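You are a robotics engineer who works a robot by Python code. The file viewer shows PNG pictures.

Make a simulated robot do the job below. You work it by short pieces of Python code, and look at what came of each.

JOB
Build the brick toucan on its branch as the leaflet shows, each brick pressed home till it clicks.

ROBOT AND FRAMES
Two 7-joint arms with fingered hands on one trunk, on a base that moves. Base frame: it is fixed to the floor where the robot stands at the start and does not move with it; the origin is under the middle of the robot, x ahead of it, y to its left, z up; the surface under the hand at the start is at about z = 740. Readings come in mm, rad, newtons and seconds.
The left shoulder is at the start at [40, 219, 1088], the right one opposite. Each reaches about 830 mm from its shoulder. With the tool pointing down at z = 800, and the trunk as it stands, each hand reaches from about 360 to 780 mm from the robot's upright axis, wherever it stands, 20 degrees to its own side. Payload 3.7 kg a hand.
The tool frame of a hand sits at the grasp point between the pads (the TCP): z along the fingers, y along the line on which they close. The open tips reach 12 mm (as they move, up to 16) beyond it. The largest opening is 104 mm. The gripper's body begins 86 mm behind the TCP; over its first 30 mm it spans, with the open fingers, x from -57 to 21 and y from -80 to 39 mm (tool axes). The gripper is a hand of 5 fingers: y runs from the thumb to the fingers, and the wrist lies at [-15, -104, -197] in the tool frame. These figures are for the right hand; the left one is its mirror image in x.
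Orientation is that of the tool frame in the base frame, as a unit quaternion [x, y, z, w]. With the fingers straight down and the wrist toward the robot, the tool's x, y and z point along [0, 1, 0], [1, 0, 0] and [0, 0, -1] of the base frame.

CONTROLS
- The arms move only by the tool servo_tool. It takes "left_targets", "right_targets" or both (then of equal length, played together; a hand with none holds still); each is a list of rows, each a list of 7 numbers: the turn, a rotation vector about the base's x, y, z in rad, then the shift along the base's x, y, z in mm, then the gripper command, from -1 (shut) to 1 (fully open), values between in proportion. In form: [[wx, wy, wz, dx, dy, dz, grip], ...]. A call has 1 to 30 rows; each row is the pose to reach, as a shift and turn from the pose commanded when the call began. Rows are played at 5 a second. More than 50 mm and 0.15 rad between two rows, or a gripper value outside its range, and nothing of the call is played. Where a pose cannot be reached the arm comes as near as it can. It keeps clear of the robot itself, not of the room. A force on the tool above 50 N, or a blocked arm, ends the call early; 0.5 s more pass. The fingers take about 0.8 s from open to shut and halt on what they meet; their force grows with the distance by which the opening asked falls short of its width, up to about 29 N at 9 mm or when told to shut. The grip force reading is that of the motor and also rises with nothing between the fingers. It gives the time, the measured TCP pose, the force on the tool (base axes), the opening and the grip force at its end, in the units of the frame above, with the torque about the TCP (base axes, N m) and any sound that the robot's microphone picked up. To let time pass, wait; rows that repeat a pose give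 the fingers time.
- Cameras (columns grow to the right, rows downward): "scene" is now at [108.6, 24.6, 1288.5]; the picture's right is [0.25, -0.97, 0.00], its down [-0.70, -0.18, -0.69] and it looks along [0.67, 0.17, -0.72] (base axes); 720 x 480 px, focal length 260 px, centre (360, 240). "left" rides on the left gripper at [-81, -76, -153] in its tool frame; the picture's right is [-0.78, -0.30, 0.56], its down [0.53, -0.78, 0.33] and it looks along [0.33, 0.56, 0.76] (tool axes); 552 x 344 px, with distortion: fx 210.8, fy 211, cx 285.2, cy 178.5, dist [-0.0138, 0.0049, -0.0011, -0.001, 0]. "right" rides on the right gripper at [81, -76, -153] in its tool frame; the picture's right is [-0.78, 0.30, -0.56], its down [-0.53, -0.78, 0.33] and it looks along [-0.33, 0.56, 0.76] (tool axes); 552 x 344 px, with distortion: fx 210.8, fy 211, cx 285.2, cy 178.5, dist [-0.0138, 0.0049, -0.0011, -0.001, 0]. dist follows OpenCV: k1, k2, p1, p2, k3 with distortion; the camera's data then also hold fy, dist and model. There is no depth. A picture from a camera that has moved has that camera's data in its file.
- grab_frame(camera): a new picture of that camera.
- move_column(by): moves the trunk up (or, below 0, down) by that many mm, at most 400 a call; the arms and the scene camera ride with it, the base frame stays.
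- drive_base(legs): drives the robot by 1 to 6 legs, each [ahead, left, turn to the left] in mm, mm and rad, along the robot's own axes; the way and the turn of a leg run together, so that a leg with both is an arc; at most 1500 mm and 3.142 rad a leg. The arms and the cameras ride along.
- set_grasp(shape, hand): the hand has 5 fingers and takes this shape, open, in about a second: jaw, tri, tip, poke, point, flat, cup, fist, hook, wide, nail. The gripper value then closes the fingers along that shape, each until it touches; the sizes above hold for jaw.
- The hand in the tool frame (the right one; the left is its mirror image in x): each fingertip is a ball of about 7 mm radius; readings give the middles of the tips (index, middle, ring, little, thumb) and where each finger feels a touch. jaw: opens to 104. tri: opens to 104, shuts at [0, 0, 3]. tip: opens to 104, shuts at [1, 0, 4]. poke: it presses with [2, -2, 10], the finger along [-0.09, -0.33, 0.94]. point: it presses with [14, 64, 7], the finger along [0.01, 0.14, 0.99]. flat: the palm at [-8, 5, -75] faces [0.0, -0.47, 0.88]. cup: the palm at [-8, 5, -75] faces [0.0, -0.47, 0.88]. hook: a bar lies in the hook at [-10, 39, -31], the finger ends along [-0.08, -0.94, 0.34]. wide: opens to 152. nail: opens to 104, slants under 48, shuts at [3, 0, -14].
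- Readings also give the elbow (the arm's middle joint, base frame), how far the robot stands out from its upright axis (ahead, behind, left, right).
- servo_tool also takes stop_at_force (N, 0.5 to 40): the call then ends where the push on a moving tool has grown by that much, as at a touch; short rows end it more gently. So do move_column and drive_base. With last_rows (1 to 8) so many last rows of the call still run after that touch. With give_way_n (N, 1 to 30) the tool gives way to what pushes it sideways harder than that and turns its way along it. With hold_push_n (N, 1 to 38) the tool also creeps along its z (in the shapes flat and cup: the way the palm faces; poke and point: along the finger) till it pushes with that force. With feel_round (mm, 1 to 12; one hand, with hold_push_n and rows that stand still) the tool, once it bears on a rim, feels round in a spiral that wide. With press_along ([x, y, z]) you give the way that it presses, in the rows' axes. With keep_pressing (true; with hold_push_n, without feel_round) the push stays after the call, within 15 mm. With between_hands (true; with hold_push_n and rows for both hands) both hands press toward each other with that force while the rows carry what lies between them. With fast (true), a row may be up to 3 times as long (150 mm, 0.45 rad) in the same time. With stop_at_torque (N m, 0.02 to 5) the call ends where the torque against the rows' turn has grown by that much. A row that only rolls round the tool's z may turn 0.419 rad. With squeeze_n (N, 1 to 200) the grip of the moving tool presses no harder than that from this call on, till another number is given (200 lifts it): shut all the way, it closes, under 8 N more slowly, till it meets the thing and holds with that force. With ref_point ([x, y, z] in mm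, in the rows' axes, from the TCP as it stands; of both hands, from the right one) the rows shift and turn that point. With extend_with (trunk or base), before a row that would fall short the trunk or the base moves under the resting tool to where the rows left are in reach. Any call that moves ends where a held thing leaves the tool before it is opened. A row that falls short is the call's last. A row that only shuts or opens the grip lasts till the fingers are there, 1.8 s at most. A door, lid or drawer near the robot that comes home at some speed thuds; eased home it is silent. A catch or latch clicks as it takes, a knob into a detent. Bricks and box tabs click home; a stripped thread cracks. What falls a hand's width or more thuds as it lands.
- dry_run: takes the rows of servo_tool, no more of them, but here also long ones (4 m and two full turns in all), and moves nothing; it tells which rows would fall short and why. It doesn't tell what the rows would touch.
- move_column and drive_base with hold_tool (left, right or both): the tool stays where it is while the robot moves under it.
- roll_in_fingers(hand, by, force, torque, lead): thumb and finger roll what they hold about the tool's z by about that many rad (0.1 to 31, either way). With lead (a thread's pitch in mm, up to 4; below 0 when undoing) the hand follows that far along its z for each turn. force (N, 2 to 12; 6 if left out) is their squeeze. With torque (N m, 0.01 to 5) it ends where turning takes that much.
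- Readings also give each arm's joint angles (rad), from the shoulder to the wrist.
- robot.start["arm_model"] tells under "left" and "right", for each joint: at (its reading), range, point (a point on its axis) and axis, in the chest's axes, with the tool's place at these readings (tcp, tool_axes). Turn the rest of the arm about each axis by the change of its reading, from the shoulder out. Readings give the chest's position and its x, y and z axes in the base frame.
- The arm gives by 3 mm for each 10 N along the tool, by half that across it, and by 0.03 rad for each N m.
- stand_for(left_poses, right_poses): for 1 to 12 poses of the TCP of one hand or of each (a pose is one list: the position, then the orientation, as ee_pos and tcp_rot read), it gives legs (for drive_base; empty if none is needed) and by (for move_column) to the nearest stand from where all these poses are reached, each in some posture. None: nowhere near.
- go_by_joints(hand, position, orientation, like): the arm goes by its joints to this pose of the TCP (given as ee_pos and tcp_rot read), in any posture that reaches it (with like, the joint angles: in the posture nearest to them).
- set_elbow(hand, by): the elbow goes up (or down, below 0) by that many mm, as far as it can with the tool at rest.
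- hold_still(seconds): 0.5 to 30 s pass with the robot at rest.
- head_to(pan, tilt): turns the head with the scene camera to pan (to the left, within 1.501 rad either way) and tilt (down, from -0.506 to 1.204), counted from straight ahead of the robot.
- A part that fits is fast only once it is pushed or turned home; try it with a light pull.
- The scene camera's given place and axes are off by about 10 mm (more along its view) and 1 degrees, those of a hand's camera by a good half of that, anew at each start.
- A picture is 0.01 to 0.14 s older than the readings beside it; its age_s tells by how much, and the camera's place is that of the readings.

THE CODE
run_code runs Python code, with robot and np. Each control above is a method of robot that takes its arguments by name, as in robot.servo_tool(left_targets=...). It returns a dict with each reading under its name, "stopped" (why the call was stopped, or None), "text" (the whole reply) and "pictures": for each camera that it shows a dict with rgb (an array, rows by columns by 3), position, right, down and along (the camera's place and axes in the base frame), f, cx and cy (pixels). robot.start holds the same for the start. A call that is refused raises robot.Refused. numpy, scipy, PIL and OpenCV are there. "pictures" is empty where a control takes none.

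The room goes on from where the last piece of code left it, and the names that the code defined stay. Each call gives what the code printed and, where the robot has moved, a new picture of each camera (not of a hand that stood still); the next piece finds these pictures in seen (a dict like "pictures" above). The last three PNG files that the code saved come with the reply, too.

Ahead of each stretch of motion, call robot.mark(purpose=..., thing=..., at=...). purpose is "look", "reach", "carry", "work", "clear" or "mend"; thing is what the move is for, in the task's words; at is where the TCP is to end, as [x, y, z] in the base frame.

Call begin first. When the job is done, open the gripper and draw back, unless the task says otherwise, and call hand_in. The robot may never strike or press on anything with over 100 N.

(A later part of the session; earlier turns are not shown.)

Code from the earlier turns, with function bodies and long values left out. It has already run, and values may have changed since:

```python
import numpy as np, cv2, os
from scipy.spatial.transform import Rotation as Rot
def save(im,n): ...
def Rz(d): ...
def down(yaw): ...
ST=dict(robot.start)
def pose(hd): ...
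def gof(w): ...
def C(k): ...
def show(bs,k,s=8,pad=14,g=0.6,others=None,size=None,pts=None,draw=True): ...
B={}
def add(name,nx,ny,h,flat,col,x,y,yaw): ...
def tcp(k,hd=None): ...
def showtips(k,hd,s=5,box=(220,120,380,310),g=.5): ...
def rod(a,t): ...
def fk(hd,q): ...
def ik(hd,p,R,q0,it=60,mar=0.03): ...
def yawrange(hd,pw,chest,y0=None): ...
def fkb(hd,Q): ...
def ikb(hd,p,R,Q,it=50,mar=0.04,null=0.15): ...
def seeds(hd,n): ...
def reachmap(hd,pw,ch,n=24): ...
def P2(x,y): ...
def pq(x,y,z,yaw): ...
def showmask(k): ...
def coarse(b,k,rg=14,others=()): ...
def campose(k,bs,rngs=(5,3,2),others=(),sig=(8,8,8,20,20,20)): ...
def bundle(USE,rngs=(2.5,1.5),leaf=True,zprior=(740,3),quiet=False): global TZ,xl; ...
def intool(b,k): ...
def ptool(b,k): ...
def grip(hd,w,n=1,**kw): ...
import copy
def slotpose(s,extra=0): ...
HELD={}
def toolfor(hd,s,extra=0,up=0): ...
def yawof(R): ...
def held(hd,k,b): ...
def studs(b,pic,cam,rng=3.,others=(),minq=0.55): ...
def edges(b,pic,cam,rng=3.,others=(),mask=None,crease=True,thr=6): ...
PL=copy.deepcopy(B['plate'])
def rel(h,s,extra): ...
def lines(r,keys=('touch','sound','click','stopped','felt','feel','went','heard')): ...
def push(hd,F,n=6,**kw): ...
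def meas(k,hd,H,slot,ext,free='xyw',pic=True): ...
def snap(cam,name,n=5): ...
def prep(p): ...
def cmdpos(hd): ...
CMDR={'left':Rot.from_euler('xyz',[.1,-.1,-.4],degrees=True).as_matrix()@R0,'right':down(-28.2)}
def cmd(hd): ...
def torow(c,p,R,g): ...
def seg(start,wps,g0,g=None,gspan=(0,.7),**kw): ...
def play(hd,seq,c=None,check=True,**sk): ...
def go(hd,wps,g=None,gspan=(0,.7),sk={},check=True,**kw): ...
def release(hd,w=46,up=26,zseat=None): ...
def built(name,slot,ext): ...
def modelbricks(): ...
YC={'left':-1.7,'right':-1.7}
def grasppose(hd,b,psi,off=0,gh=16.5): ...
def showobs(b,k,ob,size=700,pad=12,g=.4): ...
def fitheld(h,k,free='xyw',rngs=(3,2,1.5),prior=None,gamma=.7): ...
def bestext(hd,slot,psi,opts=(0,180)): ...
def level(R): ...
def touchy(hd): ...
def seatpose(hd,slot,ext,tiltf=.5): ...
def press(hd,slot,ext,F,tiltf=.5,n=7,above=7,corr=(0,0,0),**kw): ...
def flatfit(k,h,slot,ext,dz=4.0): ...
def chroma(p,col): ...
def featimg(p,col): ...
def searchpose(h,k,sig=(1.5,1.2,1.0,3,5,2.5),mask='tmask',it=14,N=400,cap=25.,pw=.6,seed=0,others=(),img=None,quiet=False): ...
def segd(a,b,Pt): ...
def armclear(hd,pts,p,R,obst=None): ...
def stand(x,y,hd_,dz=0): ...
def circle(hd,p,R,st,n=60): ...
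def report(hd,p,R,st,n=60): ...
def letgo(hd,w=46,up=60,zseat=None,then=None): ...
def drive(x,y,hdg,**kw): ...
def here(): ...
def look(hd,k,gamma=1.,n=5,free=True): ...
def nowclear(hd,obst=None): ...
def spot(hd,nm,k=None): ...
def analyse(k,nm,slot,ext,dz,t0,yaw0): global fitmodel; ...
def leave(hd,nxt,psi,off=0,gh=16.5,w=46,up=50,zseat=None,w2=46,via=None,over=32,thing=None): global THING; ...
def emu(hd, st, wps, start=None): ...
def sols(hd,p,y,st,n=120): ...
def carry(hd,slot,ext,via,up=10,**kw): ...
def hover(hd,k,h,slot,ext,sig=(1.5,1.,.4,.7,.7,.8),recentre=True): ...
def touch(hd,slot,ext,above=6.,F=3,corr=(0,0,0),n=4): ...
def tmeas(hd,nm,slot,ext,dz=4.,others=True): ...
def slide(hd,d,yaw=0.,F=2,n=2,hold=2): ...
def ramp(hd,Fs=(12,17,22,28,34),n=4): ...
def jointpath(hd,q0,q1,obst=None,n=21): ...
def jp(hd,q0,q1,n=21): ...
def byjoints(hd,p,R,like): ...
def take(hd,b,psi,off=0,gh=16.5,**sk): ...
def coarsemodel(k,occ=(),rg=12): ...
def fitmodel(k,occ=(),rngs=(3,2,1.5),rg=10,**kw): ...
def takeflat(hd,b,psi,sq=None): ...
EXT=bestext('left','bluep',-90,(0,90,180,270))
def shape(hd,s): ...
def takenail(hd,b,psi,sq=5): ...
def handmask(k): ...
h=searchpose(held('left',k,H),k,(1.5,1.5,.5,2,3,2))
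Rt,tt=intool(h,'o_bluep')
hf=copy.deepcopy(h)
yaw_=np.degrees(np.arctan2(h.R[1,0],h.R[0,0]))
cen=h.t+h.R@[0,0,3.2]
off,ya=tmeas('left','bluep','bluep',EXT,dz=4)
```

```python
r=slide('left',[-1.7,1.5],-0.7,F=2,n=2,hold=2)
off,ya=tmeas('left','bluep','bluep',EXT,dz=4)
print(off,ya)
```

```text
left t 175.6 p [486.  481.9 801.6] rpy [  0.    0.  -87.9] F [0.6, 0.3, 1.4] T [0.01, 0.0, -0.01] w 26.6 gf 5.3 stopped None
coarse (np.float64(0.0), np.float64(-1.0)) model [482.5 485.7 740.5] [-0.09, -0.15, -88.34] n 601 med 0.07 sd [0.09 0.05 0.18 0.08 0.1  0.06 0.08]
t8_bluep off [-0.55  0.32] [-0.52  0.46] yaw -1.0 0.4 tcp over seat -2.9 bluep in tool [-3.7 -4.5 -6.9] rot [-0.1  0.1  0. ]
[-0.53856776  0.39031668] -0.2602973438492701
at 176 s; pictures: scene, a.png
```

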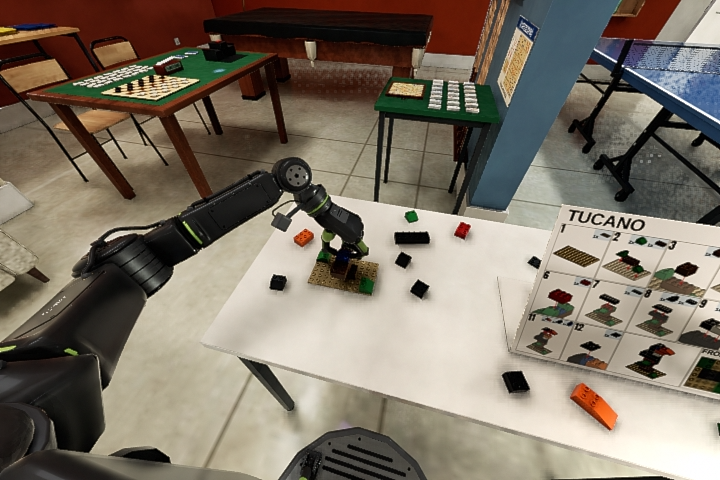

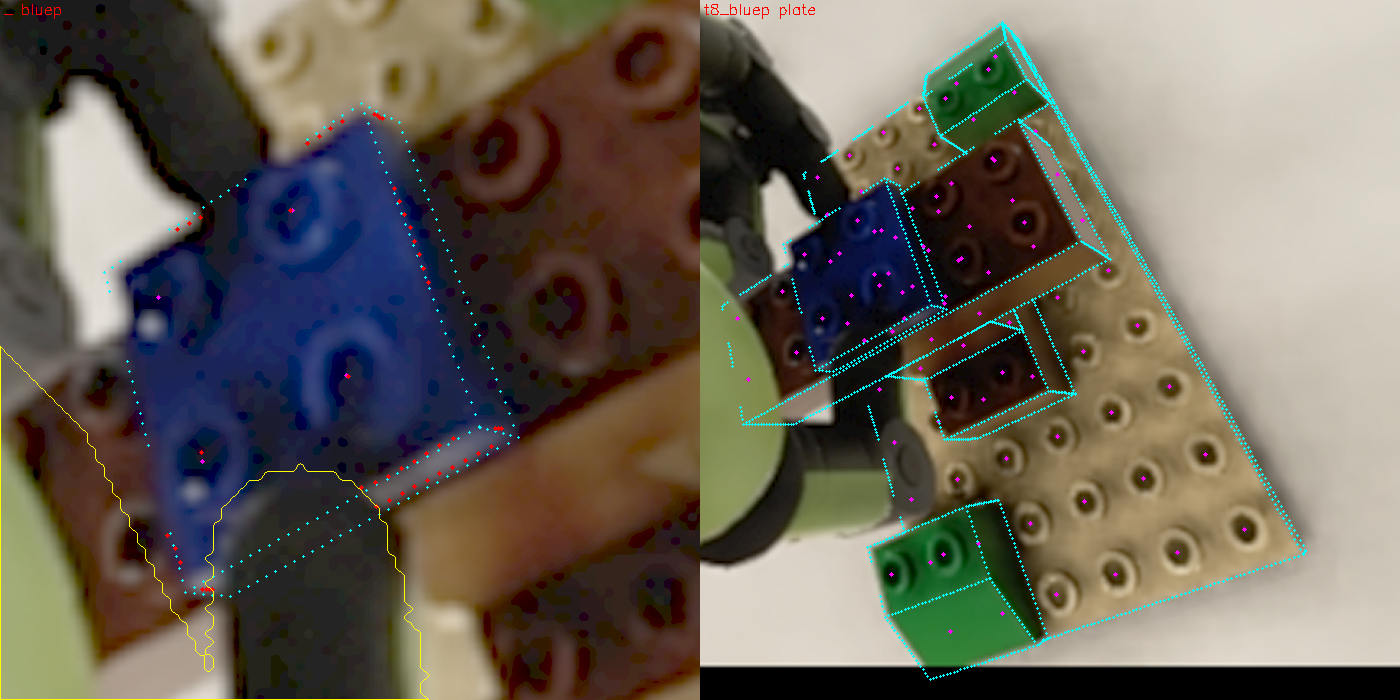

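```python
r=push('left',8,3,squeeze_n=14)
if 'heard' not in r and not r['stopped'] and ST['left_width']<29:
    for F in (13,18,23):
        r=push('left',F,4)
        if 'heard' in r or r['stopped'] or ST['left_width']>29.5: break
print(ST['left_fingertips'])
```

```text
left t 176.4 p [485.9 482.2 801.2] rpy [  0.1  -0.1 -87.8] F [-0.1, 1.6, 6.4] T [0.02, 0.04, 0.01] w 24.3 gf 13.9 stopped None
    left_touch: [[1.5, 12.4, -8.0], -, -, -, [0.1, -19.1, -7.9]]
left t 177.5 p [486.6 481.4 798.9] rpy [  0.2  -0.1 -87.8] F [-1.4, 2.5, 12.2] T [0.06, -0.03, -0.03] w 24.9 gf 13.8 stopped None
    left_touch: [[0.7, 12.0, -7.4], -, -, -, [0.9, -19.1, -7.7]]
left t 178.5 p [486.8 483.2 797. ] rpy [  0.1  -0.1 -87.8] F [0.1, 4.6, 16.7] T [0.14, -0.02, 0.08] w 24.4 gf 14.4 stopped None
    left_touch: [[-1.1, 13.0, -8.7], -, -, -, [1.0, -18.3, -8.3]]
    heard: click
[[-3.8, 18.2, -13.1], [7.8, -1.7, -58.0], [24.6, -3.6, -64.9], [37.1, -5.0, -71.6], [-2.3, -24.0, -15.4]]
at 179 s; pictures: scene, left
```

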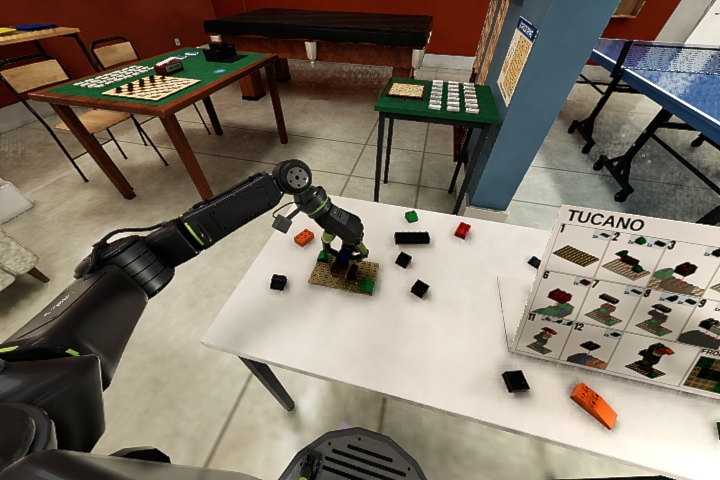

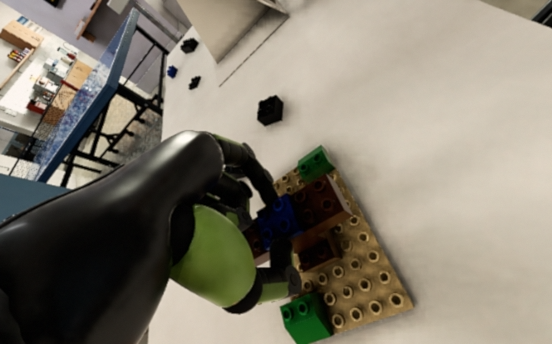

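```python
built('bluep','bluep',EXT)
r=letgo('left',w=44,up=80)
look('left','m5');fitmodel('m5');save(show([PL]+modelbricks(),'m5',size=800,pad=8,draw=False),'a.png')
for s in ('g3','g4','red','k26'): print(s,slotpose(s)[1].round(1))
g3p=slotpose('g3')[1]+[0,0,15.5];g4p=slotpose('g4')[1]+[0,0,15.5];rp_=slotpose('red')[1]+[0,0,16];kp_=slotpose('k26')[1]+[0,0,16]
print(ST['right_joint angles'],ST['left_joint angles'])
for st in [(0,330,0),(60,380,10),(80,400,10),(60,400,20),(20,380,28),(50,400,28),(90,450,10),(90,480,0)]:
    print(st,emu('right',st,[(g3p+[-100,-100,80],-90),(g3p+[0,0,50],-88),(g3p,-88)]))
```

```text
left t 181.6 p [484.9 481.7 877.6] rpy [ -0.1  -0.2 -88.2] F [0.1, -0.5, 0.3] T [0.03, -0.04, 0.0] w 43.8 gf 0.1 stopped None
read-cmd [-1.8  0.9  0.5] [-0.23  0.11  0.04]
coarse (np.float64(2.0), np.float64(-1.0)) model [484.8 484.5 739.1] [0.07, 0.18, -88.57] n 981 med 0.08 sd [0.11 0.06 0.25 0.08 0.12 0.06 0.06]
g3 [516.7 485.1 803.2]
g4 [452.7 483.5 803.1]
red [484.5 492.2 809.6]
k26 [484.3 500.2 828.8]
[1.894, 1.895, -1.983, 2.187, -2.344, 1.408, -1.747] [1.114, 0.71, -0.908, 1.562, 1.691, -1.461, -0.815]
(0, 330, 0) row 2, 3 (row 2: joint 2, 6 at its end (1 is at the shoulder); short by 95.0 mm and 0.035 rad; no clear posture reaches the last pose from here; it does with the base 71.0 mm ahead and 71.0 to the left; with extend_with the robot 
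(60, 380, 10) row 3 (row 3: the arm would meet the other arm; short by 16.0 mm and 0.0 rad; the last pose is in reach with the trunk moved by -50.0 mm; with extend_with the robot looks for a place from which the rows are in reach)
(80, 400, 10) ok
(60, 400, 20) ok
(20, 380, 28) ok
(50, 400, 28) ok
(90, 450, 10) ok
(90, 480, 0) ok
at 182 s; pictures: scene, left, a.png
```

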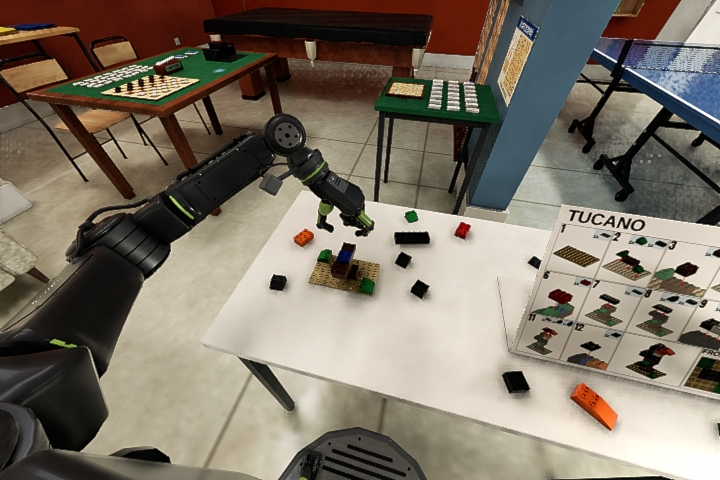

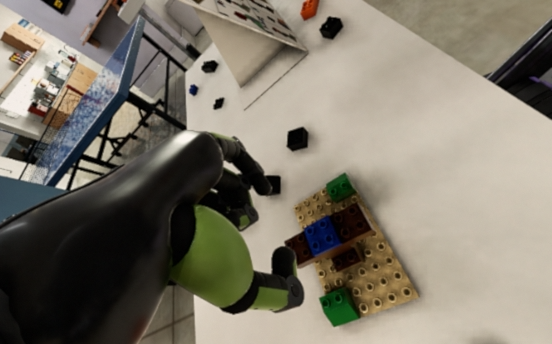

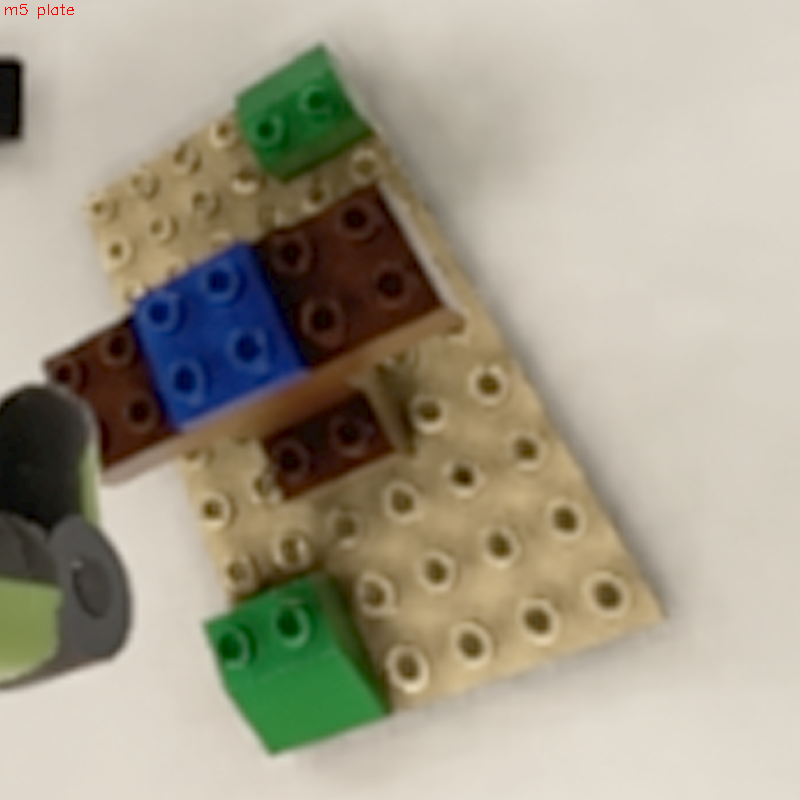

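```python
def tp(nm,z=16): return B[nm].t+[0,0,z]
up=np.array([0,0,60])
for st in [(80,400,10),(100,400,0),(100,420,0),(100,420,-10),(100,380,-5),(100,330,0),(100,330,-10),(90,280,-10),(80,250,-10),(60,230,-10),(83,199,-30)]:
    print(st)
    print('  R g3 ',emu('right',st,[(g3p+[-100,-100,80],-90),(g3p+[0,0,50],-88),(g3p,-88)])[:110])
    print('  L gC ',emu('left',st,[(tp('gC')+up*2,-55),(tp('gC'),-55)])[:110])
    print('  L g4 ',emu('left',st,[(g4p+up,-88),(g4p,-88)])[:110])
    print('  L red',emu('left',st,[(tp('red')+up*2,-19),(tp('red'),-19)])[:110])
    print('  L k26',emu('left',st,[(tp('k26')+up*2,15),(tp('k26'),15)])[:110])
    print('  L k26slot',emu('left',st,[(kp_+up,2),(kp_,2)])[:110])
```

```text
(80, 400, 10)
  R g3  ok
  L gC  row 1, 2 (row 1: the arm is stretched; short by 28.0 mm and 0.035 rad; no clear posture reaches the last pose 
  L g4  ok
  L red row 1, 2 (row 1: joint 2 at its end (1 is at the shoulder); short by 72.0 mm and 0.157 rad; no clear posture r
  L k26 ok
  L k26slot ok
(100, 400, 0)
  R g3  ok
  L gC  ok
  L g4  ok
  L red row 1, 2 (row 1: joint 2 at its end (1 is at the shoulder); short by 5.0 mm and 0.017 rad; no clear posture re
  L k26 ok
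  L k26slot ok
(100, 420, 0)
  R g3  ok
  L gC  ok
  L g4  ok
  L red row 1, 2 (row 1: joint 2 at its end (1 is at the shoulder); short by 20.0 mm and 0.052 rad; no clear posture r
  L k26 ok
  L k26slot ok
(100, 420, -10)
  R g3  row 1, 2, 3 (row 1: joint 4 at its end (1 is at the shoulder); short by 385.0 mm and 0.244 rad; no clear postu
  L gC  ok
  L g4  ok
  L red ok
  L k26 ok
  L k26slot ok
(100, 380, -5)
  R g3  row 1, 2, 3 (row 1: joint 4 at its end (1 is at the shoulder); short by 393.0 mm and 0.297 rad; no clear postu
  L gC  ok
  L g4  ok
  L red ok
  L k26 ok
  L k26slot ok
(100, 330, 0)
  R g3  row 2, 3 (row 2: joint 2, 6 at its end (1 is at the shoulder); short by 67.0 mm and 0.017 rad; no clear postur
  L gC  ok
  L g4  ok
  L red ok
  L k26 ok
  L k26slot ok
(100, 330, -10)
  R g3  row 1, 2, 3 (row 1: joint 4 at its end (1 is at the shoulder); short by 492.0 mm and 0.262 rad; no clear postu
  L gC  ok
  L g4  ok
  L red ok
  L k26 ok
  L k26slot row 1, 2 (row 1: joint 4 at its end (1 is at the shoulder); short by 26.0 mm and 0.262 rad; the last pose is i
(90, 280, -10)
  R g3  row 1, 2, 3 (row 1: joint 4 at its end (1 is at the shoulder); short by 543.0 mm and 0.279 rad; no clear postu
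  L gC  ok
  L g4  ok
  L red ok
  L k26 ok
  L k26slot row 1, 2 (row 1: joint 4 at its end (1 is at the shoulder); short by 18.0 mm and 0.14 rad; the last pose is in
(80, 250, -10)
  R g3  row 1, 2, 3 (row 1: joint 4 at its end (1 is at the shoulder); short by 570.0 mm and 0.279 rad; no clear postu
  L gC  ok
  L g4  ok
  L red ok
  L k26 ok
  L k26slot ok
(60, 230, -10)
  R g3  row 1, 2, 3 (row 1: joint 4 at its end (1 is at the shoulder); short by 577.0 mm and 0.262 rad; no clear postu
  L gC  ok
  L g4  ok
  L red ok
  L k26 ok
  L k26slot ok
(83, 199, -30)
  R g3  row 1, 2, 3 (row 1: joint 4 at its end (1 is at the shoulder); short by 754.0 mm and 0.0 rad; no clear posture
  L gC  ok
  L g4  ok
  L red ok
  L k26 ok
  L k26slot row 1, 2 (row 1: joint 4 at its end (1 is at the shoulder); short by 143.0 mm and 0.698 rad; the last pose is
at 182 s; pictures: scene
```

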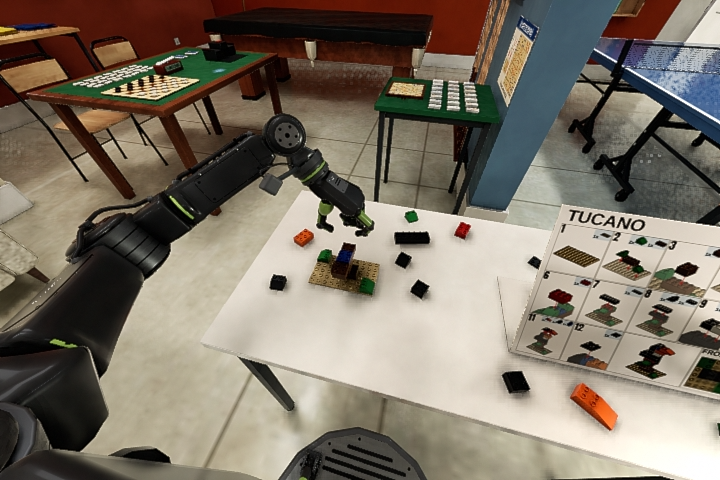

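```python
print(B['gA'].t,B['gA'].yaw,YC)
psi=B['gA'].yaw-90;gp,R=grasppose('right',B['gA'],psi,-2.8,15.5)
report('right',gp,R,here());print(nowclear('right'))
print(emu('right',(0.2,331,0.6),[(gp+[0,0,60],psi),(gp,psi)]))
```

```text
[ 331.80178526 -234.45123569  740.4       ] -20.928819825865947 {'left': -1.7, 'right': -1.7}
    937:c24 999:c24 1055:c24 1096:c24 1160:c24 1203:c24  q4 1.78
elbow [-35.3, -195.4, 1053.5] {'up': 428, 'fore': 225, 'wrist': 185, 'hand': 86, 'cam': 147} [ 1.894  1.895 -1.983  2.187 -2.344  1.408 -1.747]
None
ok
at 182 s; pictures: scene
```

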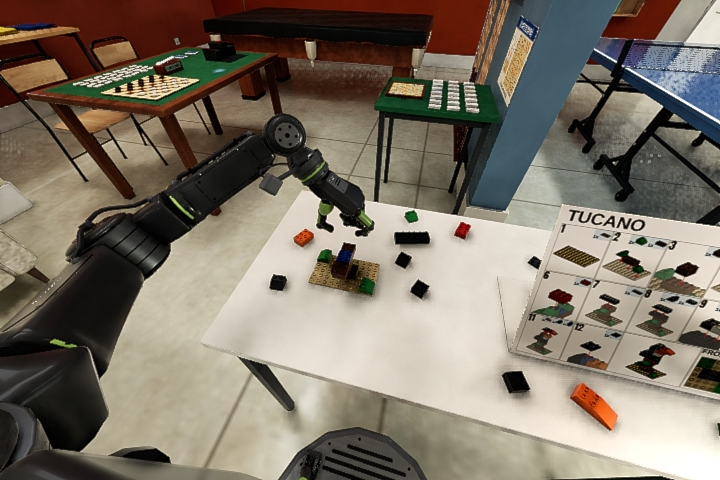

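```python
THING='green slope';robot.mark(purpose='reach',thing=THING,at=gp.tolist())
CMDR['right']=pose('right')[1] if 'right' not in CMDR else CMDR['right']
shape('right','tri')
r=go('right',[(gp+[0,0,62],R),(gp+[0,0,32],R)],g=gof(46),gspan=(.1,.8),vmax=30,acc=10,blend=14)
b=spot('right','gA');print(b.t,b.yaw);print(ST['right_fingertips']);nowclear('right')
```

```text
right t 182.5 p [ 318.4 -202.3  844.2] rpy [  0.1   0.2 -58.1] F [0.4, -0.1, 0.5] T [0.01, 0.02, -0.01] w 96.6 gf 0.0 stopped None
[[9.0, 58.2, 2.7], [-8.3, 57.7, 4.0], [-25.0, -7.0, -51.9], [-36.9, -8.8, -58.3], [-0.6, -59.1, 2.5]]
right t 186.6 p [ 329.6 -235.7  788.6] rpy [   0.2    0.2 -109.9] F [-0.8, 0.3, -0.2] T [0.0, -0.01, -0.01] w 44.8 gf 0.1 stopped None
read-cmd [ 0.9 -0.8  0.6] [ 0.07 -0.25  1.01]
gA [ 331.5 -235.3  740.4] rpy [  0.    0.  -21.8] n 128 med 0.11 bias -0.47 sd [0.1  0.09 0.49]
    was [ 331.8 -234.5  740.4] -20.9
[ 331.50212852 -235.33481504  740.4       ] -21.846148145661203
[[8.8, 30.4, 3.7], [-8.9, 30.1, 3.9], [-26.0, -7.1, -54.8], [-35.6, -7.8, -62.6], [0.3, -31.4, 3.3]]
elbow [81.7, -202.8, 1082.3] {'up': 377, 'fore': 112, 'wrist': 96, 'hand': 50, 'cam': 42} [ 1.737  1.51  -2.079  1.831 -2.142  1.667 -0.824]
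at 187 s; pictures: scene, right, a.png
```

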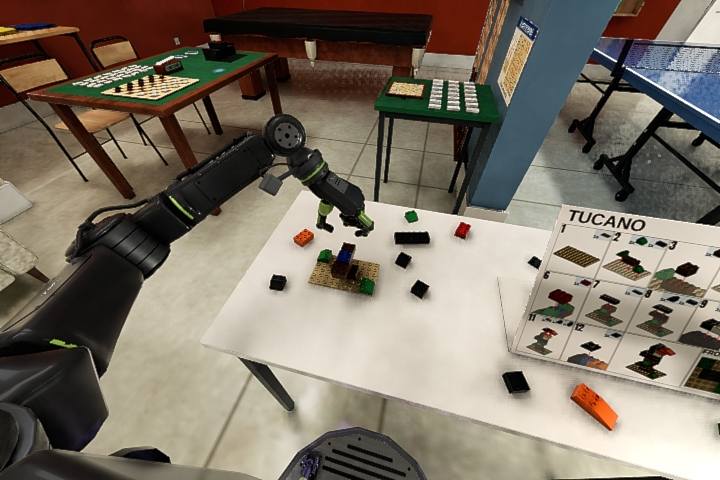

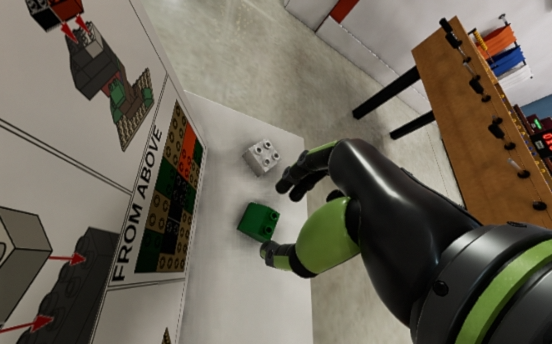

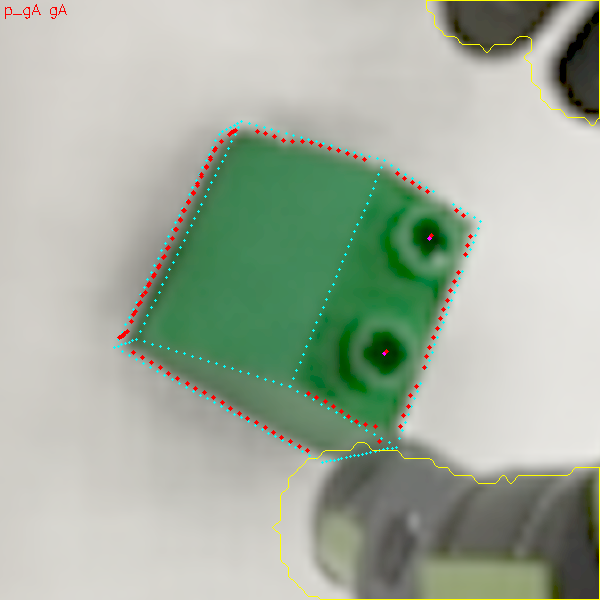

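```python
B['gA']=b;psi=b.yaw-90
H=take('right',b,psi,-2.8,15.5)
print(HELD['right'][1]);print(ST['right_fingertips'])
look('right','h_gA',free=False);h=searchpose(held('right','h_gA',b),'h_gA',(1.5,1.5,1,1,1,1.5));save(show([h],'h_gA',size=600,pad=14),'a.png')
```

```text
right t 188.4 p [ 327.8 -236.6  754.8] rpy [-1.000e-01  1.000e-01 -1.113e+02] F [-0.4, -0.2, 0.1] T [0.0, 0.0, 0.0] w 44.8 gf 0.0 stopped None
read-cmd [-0.1 -0.6 -0.5] [0.13 0.09 0.53]
gA [ 332.7 -234.9  740.7] rpy [  0.    0.  -21.8] n 123 med 0.06 bias -0.48 sd [0.11 0.1  0.49]
gA in tool [ 4.1 -2.8 14.6] rot [-0.  -0.  -0.1]
right t 190.1 p [ 327.6 -236.7  754.9] rpy [-1.000e-01  1.000e-01 -1.113e+02] F [-0.3, -0.8, 0.1] T [-0.02, -0.03, 0.0] w 23.0 gf 29.2 stopped None
    right_touch: [[9.3, 15.4, 3.5], [-9.2, 15.4, 2.6], -, -, [0.6, -16.4, 3.1]]
[ 4.14873337 -1.7        14.6003326 ]
[[9.3, 19.2, 3.4], [-8.9, 19.8, 2.8], [-25.0, -7.0, -60.8], [-35.9, -6.7, -67.5], [-0.1, -20.7, 3.3]]
search [-0.4 -0.6  0.6 -0.2 -1.6 -1.3] score [211.2] from [201.2] gA in tool [ 3.5 -2.4 15.4] rot [-0.2  1.6  1.3]
at 190 s; pictures: scene, right, a.png
```

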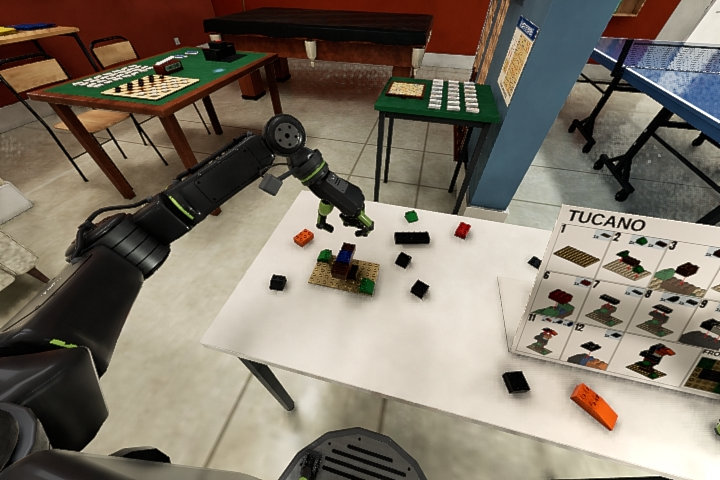

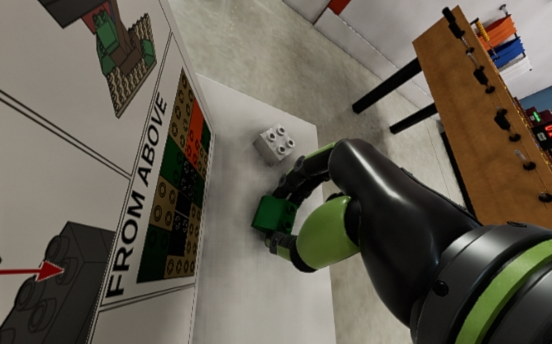

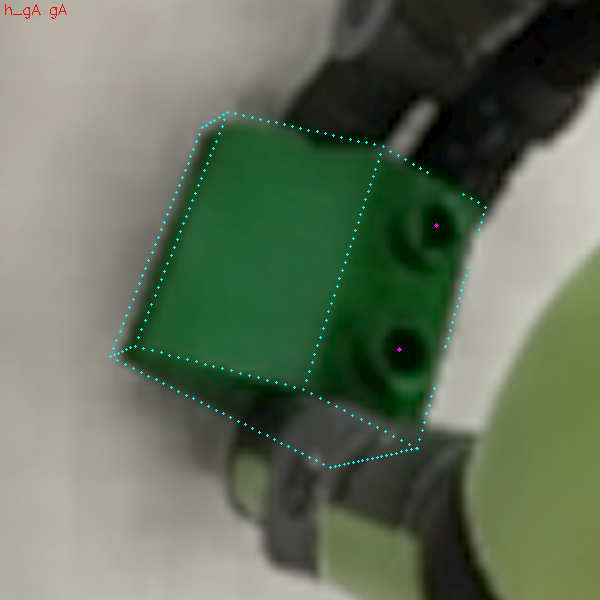

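```python
HELD['right']=(HELD['right'][0],np.array([3.8,-2.3,15.0]));YC['right']=-2.2
EXT=0;p3,R3=toolfor('right','g3',0,0);print(p3,yawof(R3))
robot.mark(purpose='carry',thing=THING,at=p3.tolist())
c=cmd('right')
wps=[(c[0]+[0,0,50],c[1]),(np.array([325,-170,870.]),down(-112)),(np.array([350,60,890.]),down(-112)),(np.array([417,191,890.]),down(-112))]
r=go('right',wps,vmax=42,acc=12,blend=40)
nowclear('right')
```

```text
[512.96364298 482.61226002 818.17503418] [ 7.000e-02  1.800e-01 -8.857e+01]
right t 194.4 p [416.7 191.  889.5] rpy [ 1.000e-01  1.000e-01 -1.117e+02] F [-0.3, -0.2, -0.4] T [0.0, -0.02, -0.01] w 22.6 gf 29.1 stopped None
    right_touch: [[9.6, 14.7, 3.8], [-8.8, 14.9, 3.3], -, -, [1.1, -16.2, 2.8]]
elbow [329.3, 42.8, 1198.8] {'up': 223, 'fore': 156, 'wrist': 141, 'hand': 62, 'cam': 108} [ 1.967  0.283 -2.079  1.682 -1.183  1.808  0.038]
at 194 s; pictures: scene, right
```

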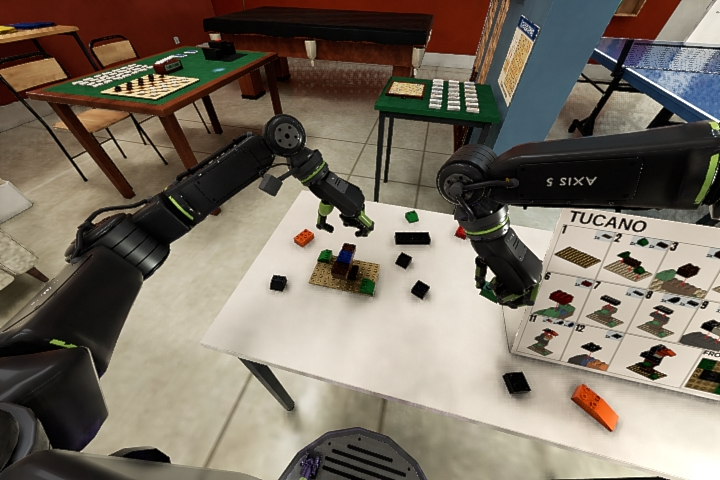

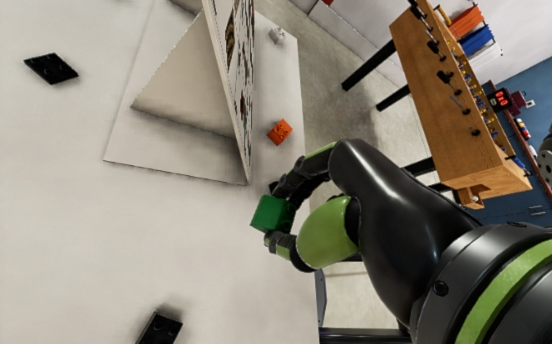

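```python
am=robot.start['arm_model']['right'];print([j['range'] for j in am['joints']] if 'joints' in am else am.keys())
for st in [(50,400,25),(50,400,20),(70,400,20),(60,420,20),(40,380,25)]:
    print(st,emu('right',st,[(p3+[0,0,60],-88.5),(p3,-88.5),(p3-[0,0,20],-88.5)]))
    Q,W=circle('right',p3,R3,st,40)
    o=np.argsort(W[:,3,2])
    for i in o[::max(1,len(o)//4)]: print('    ',Q[i].round(2),W[i,3].round(0))
```

```text
dict_keys(['at', 'range', 'point', 'axis', 'slides', 'tcp', 'tool_axes'])
(50, 400, 25) ok
Traceback (most recent call last):
  File "code108", line 4, in <module>
    Q,W=circle('right',p3,R3,st,40)
        ~~~~~~^^^^^^^^^^^^^^^^^^^^^
  File "code53", line 14, in circle
    ch,Rb=st;Q,ok,pts=ikb(hd,Rb.T@(p-ch),Rb.T@R,seeds(hd,n),null=0.0,it=60);sg=1 if hd=='left' else -1
    ^^^^^
ValueError: too many values to unpack (expected 2)
at 194 s; pictures: scene
```

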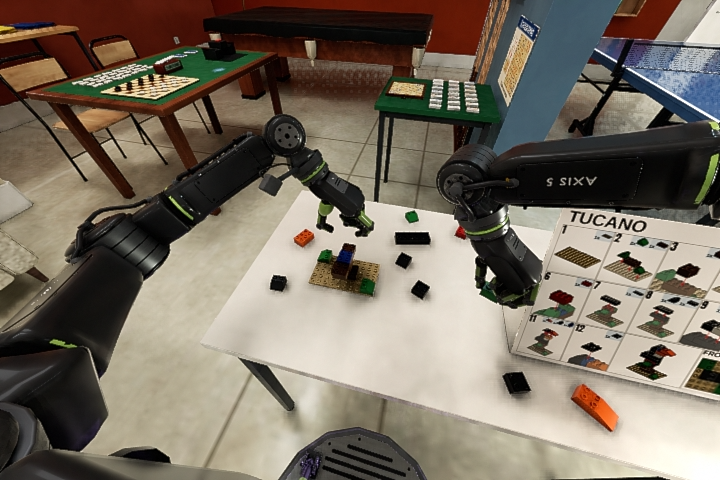

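```python
print(np.array(am['range']).round(2).tolist())
for st in [(50,400,25),(50,400,20),(70,400,20),(60,420,20),(40,380,25)]:
    print(st,emu('right',st,[(p3+[0,0,60],-88.5),(p3,-88.5),(p3-[0,0,20],-88.5)]))
    Q,W=circle('right',p3,R3,stand(*st),40)
    o=np.argsort(W[:,3,2])
    for i in o[::max(1,len(o)//3)]: print('    ',Q[i].round(2),W[i,3].round(0))
```

```text
[[-1.15, 2.97], [-0.4, 2.57], [-2.57, 2.57], [0.03, 2.51], [-2.86, 2.86], [-2.01, 2.01], [-3.0, 3.0]]
(50, 400, 25) ok
     [ 1.58  0.23 -1.83  1.4  -1.51  1.97  0.01] [ 485.  301. 1086.]
     [ 1.6   0.22 -1.86  1.4  -1.49  1.95  0.01] [ 485.  303. 1092.]
     [ 1.82  0.12 -2.2   1.4  -1.22  1.69 -0.05] [ 469.  329. 1154.]
     [ 1.86  0.08 -2.27  1.4  -1.15  1.64 -0.07] [ 463.  336. 1167.]
(50, 400, 20) ok
     [ 1.58  0.1  -1.84  1.3  -1.53  1.96 -0.06] [ 465.  303. 1087.]
     [ 1.77  0.01 -2.14  1.3  -1.26  1.74 -0.1 ] [ 453.  324. 1141.]
     [ 1.91 -0.1  -2.39  1.3  -1.02  1.56 -0.19] [ 430.  352. 1180.]
(70, 400, 20) ok
     [ 1.58  0.1  -1.83  1.37 -1.5   1.97  0.01] [ 486.  301. 1086.]
     [ 1.58  0.1  -1.83  1.37 -1.5   1.97  0.01] [ 486.  301. 1086.]
     [ 1.78  0.02 -2.13  1.37 -1.24  1.73 -0.04] [ 472.  324. 1145.]
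     [ 1.88 -0.06 -2.29  1.37 -1.09  1.61 -0.09] [ 458.  341. 1173.]
     [ 1.94 -0.11 -2.39  1.37 -1.    1.54 -0.13] [ 446.  353. 1188.]
(60, 420, 20) ok
     [ 1.58  0.17 -1.82  1.42 -1.53  1.97 -0.  ] [ 481.  302. 1086.]
     [ 1.58  0.17 -1.82  1.42 -1.53  1.97 -0.  ] [ 481.  302. 1086.]
     [ 1.78  0.08 -2.12  1.42 -1.28  1.74 -0.04] [ 470.  324. 1144.]
     [ 1.98 -0.09 -2.46  1.42 -0.97  1.47 -0.17] [ 435.  366. 1200.]
(40, 380, 25) ok
     [ 1.58  0.16 -1.83  1.28 -1.52  1.97 -0.05] [ 469.  302. 1085.]
     [ 1.66  0.13 -1.97  1.28 -1.4   1.87 -0.06] [ 465.  310. 1109.]
     [ 1.76  0.08 -2.14  1.28 -1.26  1.76 -0.09] [ 457.  322. 1137.]
     [ 1.85  0.01 -2.31  1.28 -1.11  1.64 -0.14] [ 444.  338. 1163.]
     [ 1.93 -0.07 -2.46  1.28 -0.96  1.54 -0.2 ] [ 427.  356. 1184.]
at 194 s; pictures: scene
```

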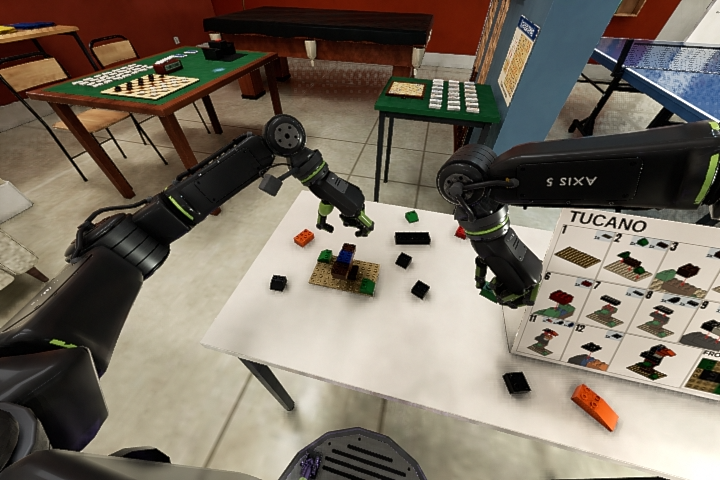

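```python
drive(60,410,22)
print(cmd('right')[0])
r=carry('right','g3',0,[],up=13,top=30)
look('right','o_gA');h=hover('right','o_gA',B['gA'],'g3',0);nowclear('right')
```

```text
base 57.4 409.4 21.4 stopped None
left t 196.4 p [458.  727.7 876.3] rpy [ -0.3  -0.3 -67.2] F [0.2, 0.1, -0.6] T [-0.01, 0.01, 0.01] w 43.8 gf 0.1 stopped None
right t 196.4 p [499.5 429.  890.8] rpy [  0.    0.  -90.6] F [0.2, -0.3, -0.5] T [-0.04, 0.04, -0.03] w 22.6 gf 29.2 stopped None
[498.87861789 429.61020008 889.8       ]
right t 198.0 p [513.4 481.1 832.5] rpy [  0.1  -0.2 -88.3] F [-0.4, 0.0, -0.4] T [0.0, 0.04, 0.0] w 22.4 gf 29.4 stopped None
    right_touch: [[8.7, 15.1, 3.8], [-8.6, 15.5, 3.0], -, -, [0.7, -16.2, 3.7]]
read-cmd [-0.1 -1.7 -0.3] [-0.23 -0.12  0.29]
search [ 1.4 -1.3 -0.1  0.   0.1 -1. ] score [216.2] from [175.3] gA in tool [ 5.2 -3.5 14.9] rot [ 0.  -0.1  1. ]
gA [518.4 486.2 817.9] rpy [-0.1 -0.1  2.6] n 99 med 0.06 bias -0.42 sd [0.13 0.13 0.51]
gA in tool [ 5.1 -3.3 14.9] rot [ 0.  -0.1  1.1]
coarse (np.float64(-1.0), np.float64(2.0)) model [483.2 486.7 740. ] [0.07, 0.5, -89.0] n 721 med 0.07 sd [0.17 0.09 0.31 0.15 0.17 0.09 0.08]
  off slot: world [ 3.3 -0.4 13.9] rot [-0.6 -0.1  1.6]
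elbow [469.8, 315.7, 1152.1] {'up': 198, 'fore': 207, 'wrist': 392, 'hand': 317, 'cam': 432} [ 1.808  0.106 -2.101  1.436 -1.265  1.766 -0.037]
at 198 s; pictures: scene, right, left, a.png
```

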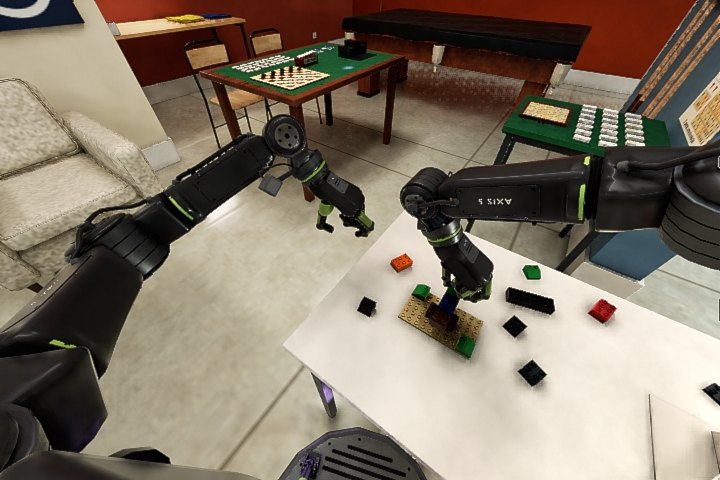

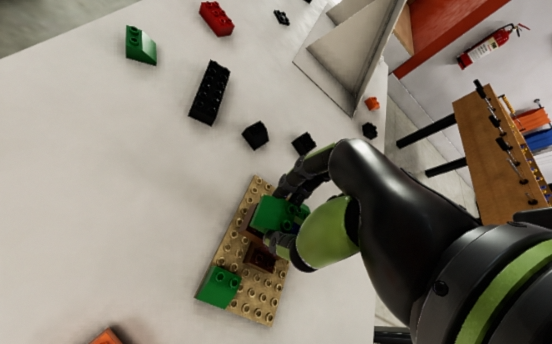

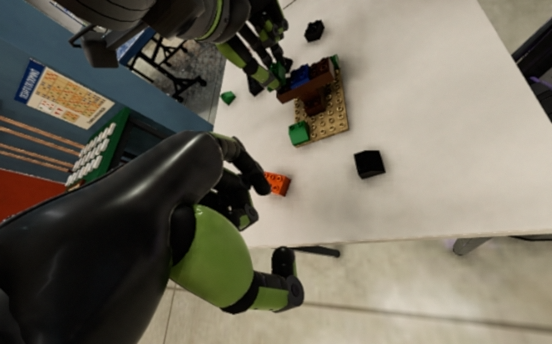

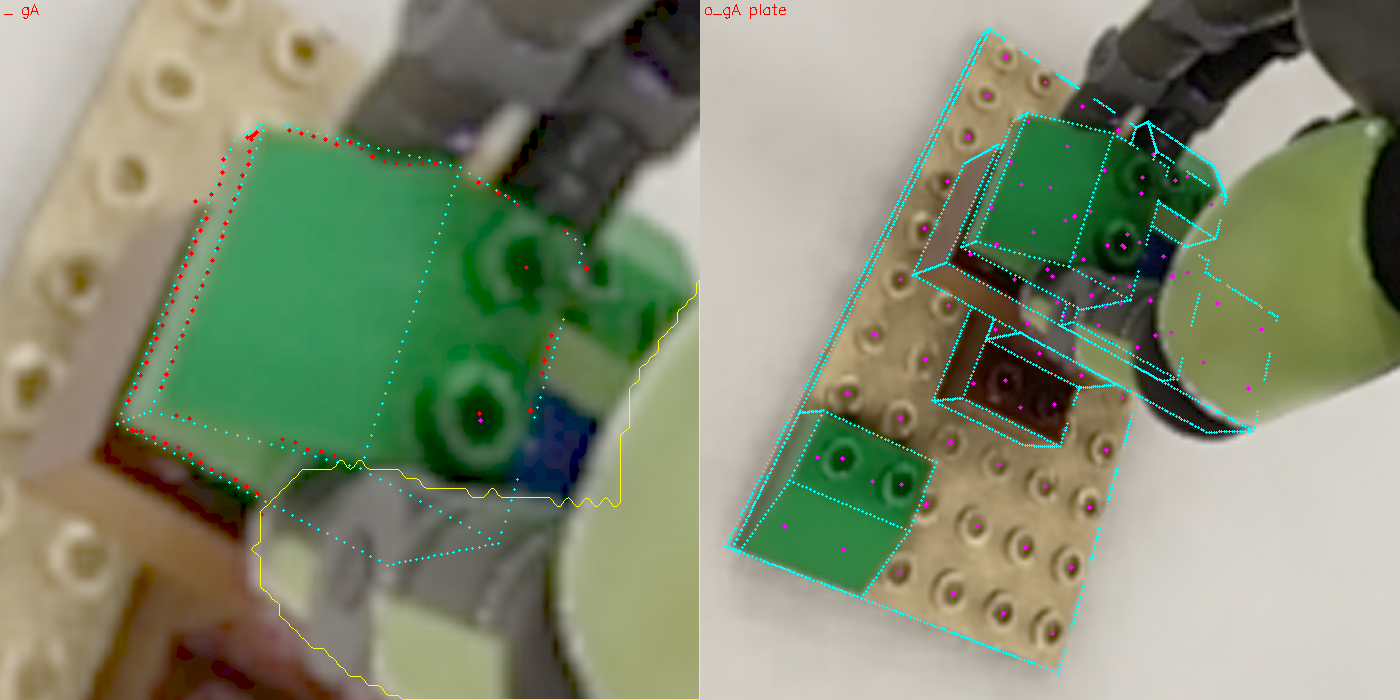

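```python
r=touch('right','g3',0,above=7,F=2.5,corr=(0.3,0,0),n=5)
off,ya=tmeas('right','gA','g3',0,dz=4);print(off,ya)
```

```text
seat [510.3 483.2 819. ] [  0.     0.   -90.06]
right t 198.9 p [511.  484.4 827.3] rpy [ -0.1   0.1 -89.4] F [0.2, 0.4, 0.7] T [0.0, -0.05, 0.01] w 22.4 gf 28.8 stopped None
    right_touch: [[9.4, 14.9, 4.2], [-8.9, 15.3, 2.4], -, -, [0.3, -16.2, 3.0]]
right t 200.1 p [510.8 485.  822.7] rpy [  0.    0.1 -89.4] F [-0.4, -0.1, 1.6] T [0.01, -0.06, -0.01] w 22.4 gf 28.9 stopped None
    right_touch: [[9.4, 16.0, 4.0], [-9.2, 15.7, 2.7], -, -, [0.9, -15.7, 2.9]]
above seat 3.7
coarse (np.float64(1.0), np.float64(-1.0)) model [484.1 485.8 740.2] [0.24, 0.42, -88.85] n 669 med 0.07 sd [0.18 0.09 0.31 0.16 0.16 0.09 0.09]
t9_gA off [0.06 0.72] [0.02 0.62] yaw 1.2 0.1 tcp over seat 18.4 gA in tool [ 5.1 -1.5 14.3] rot [ 0.3 -0.2  0.7]
[0.0427049  0.67028335] 0.670207442320708
at 200 s; pictures: scene, right, a.png
```

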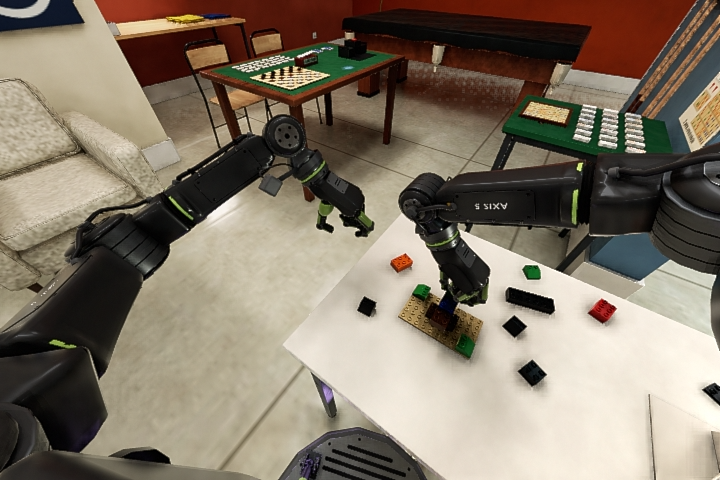

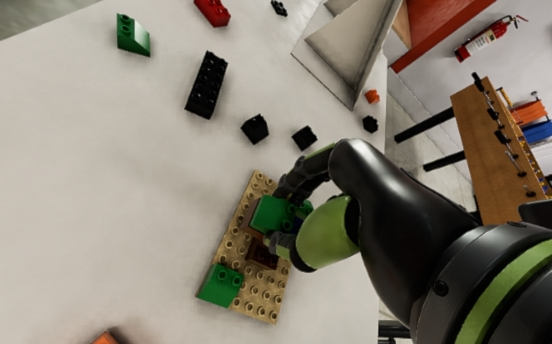

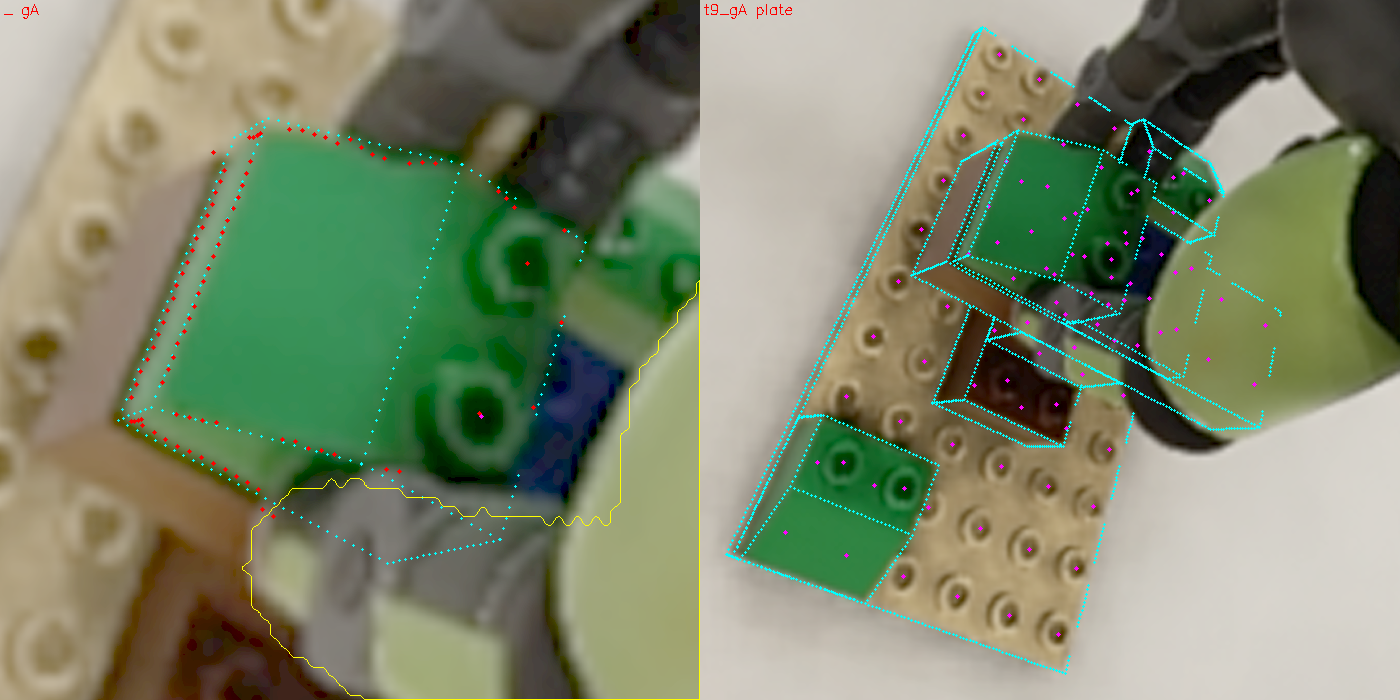

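```python
z0=pose('right')[0][2]
r=push('right',8,3)
for F in (13,17):
    r=push('right',F,4);print('sunk',z0-pose('right')[0][2])
    if 'heard' in r or r['stopped']: break
```

```text
right t 201.0 p [510.7 483.5 821.2] rpy [  0.    0.1 -89.4] F [-1.1, -0.1, 6.5] T [0.0, -0.03, -0.01] w 22.4 gf 29.2 stopped None
    right_touch: [[9.1, 14.6, 4.1], [-8.9, 14.7, 2.5], -, -, [0.3, -16.0, 2.4]]
right t 202.2 p [510.9 482.6 817.8] rpy [  0.2  -0.  -89.4] F [2.0, 0.4, 10.5] T [-0.04, -0.05, -0.04] w 22.5 gf 28.8 stopped None
    right_touch: [[9.4, 15.5, 4.1], [-8.3, 14.6, 3.4], -, -, [0.2, -16.6, 3.1]]
    heard: pop
sunk 4.900000000000091
at 202 s; pictures: scene, right
```

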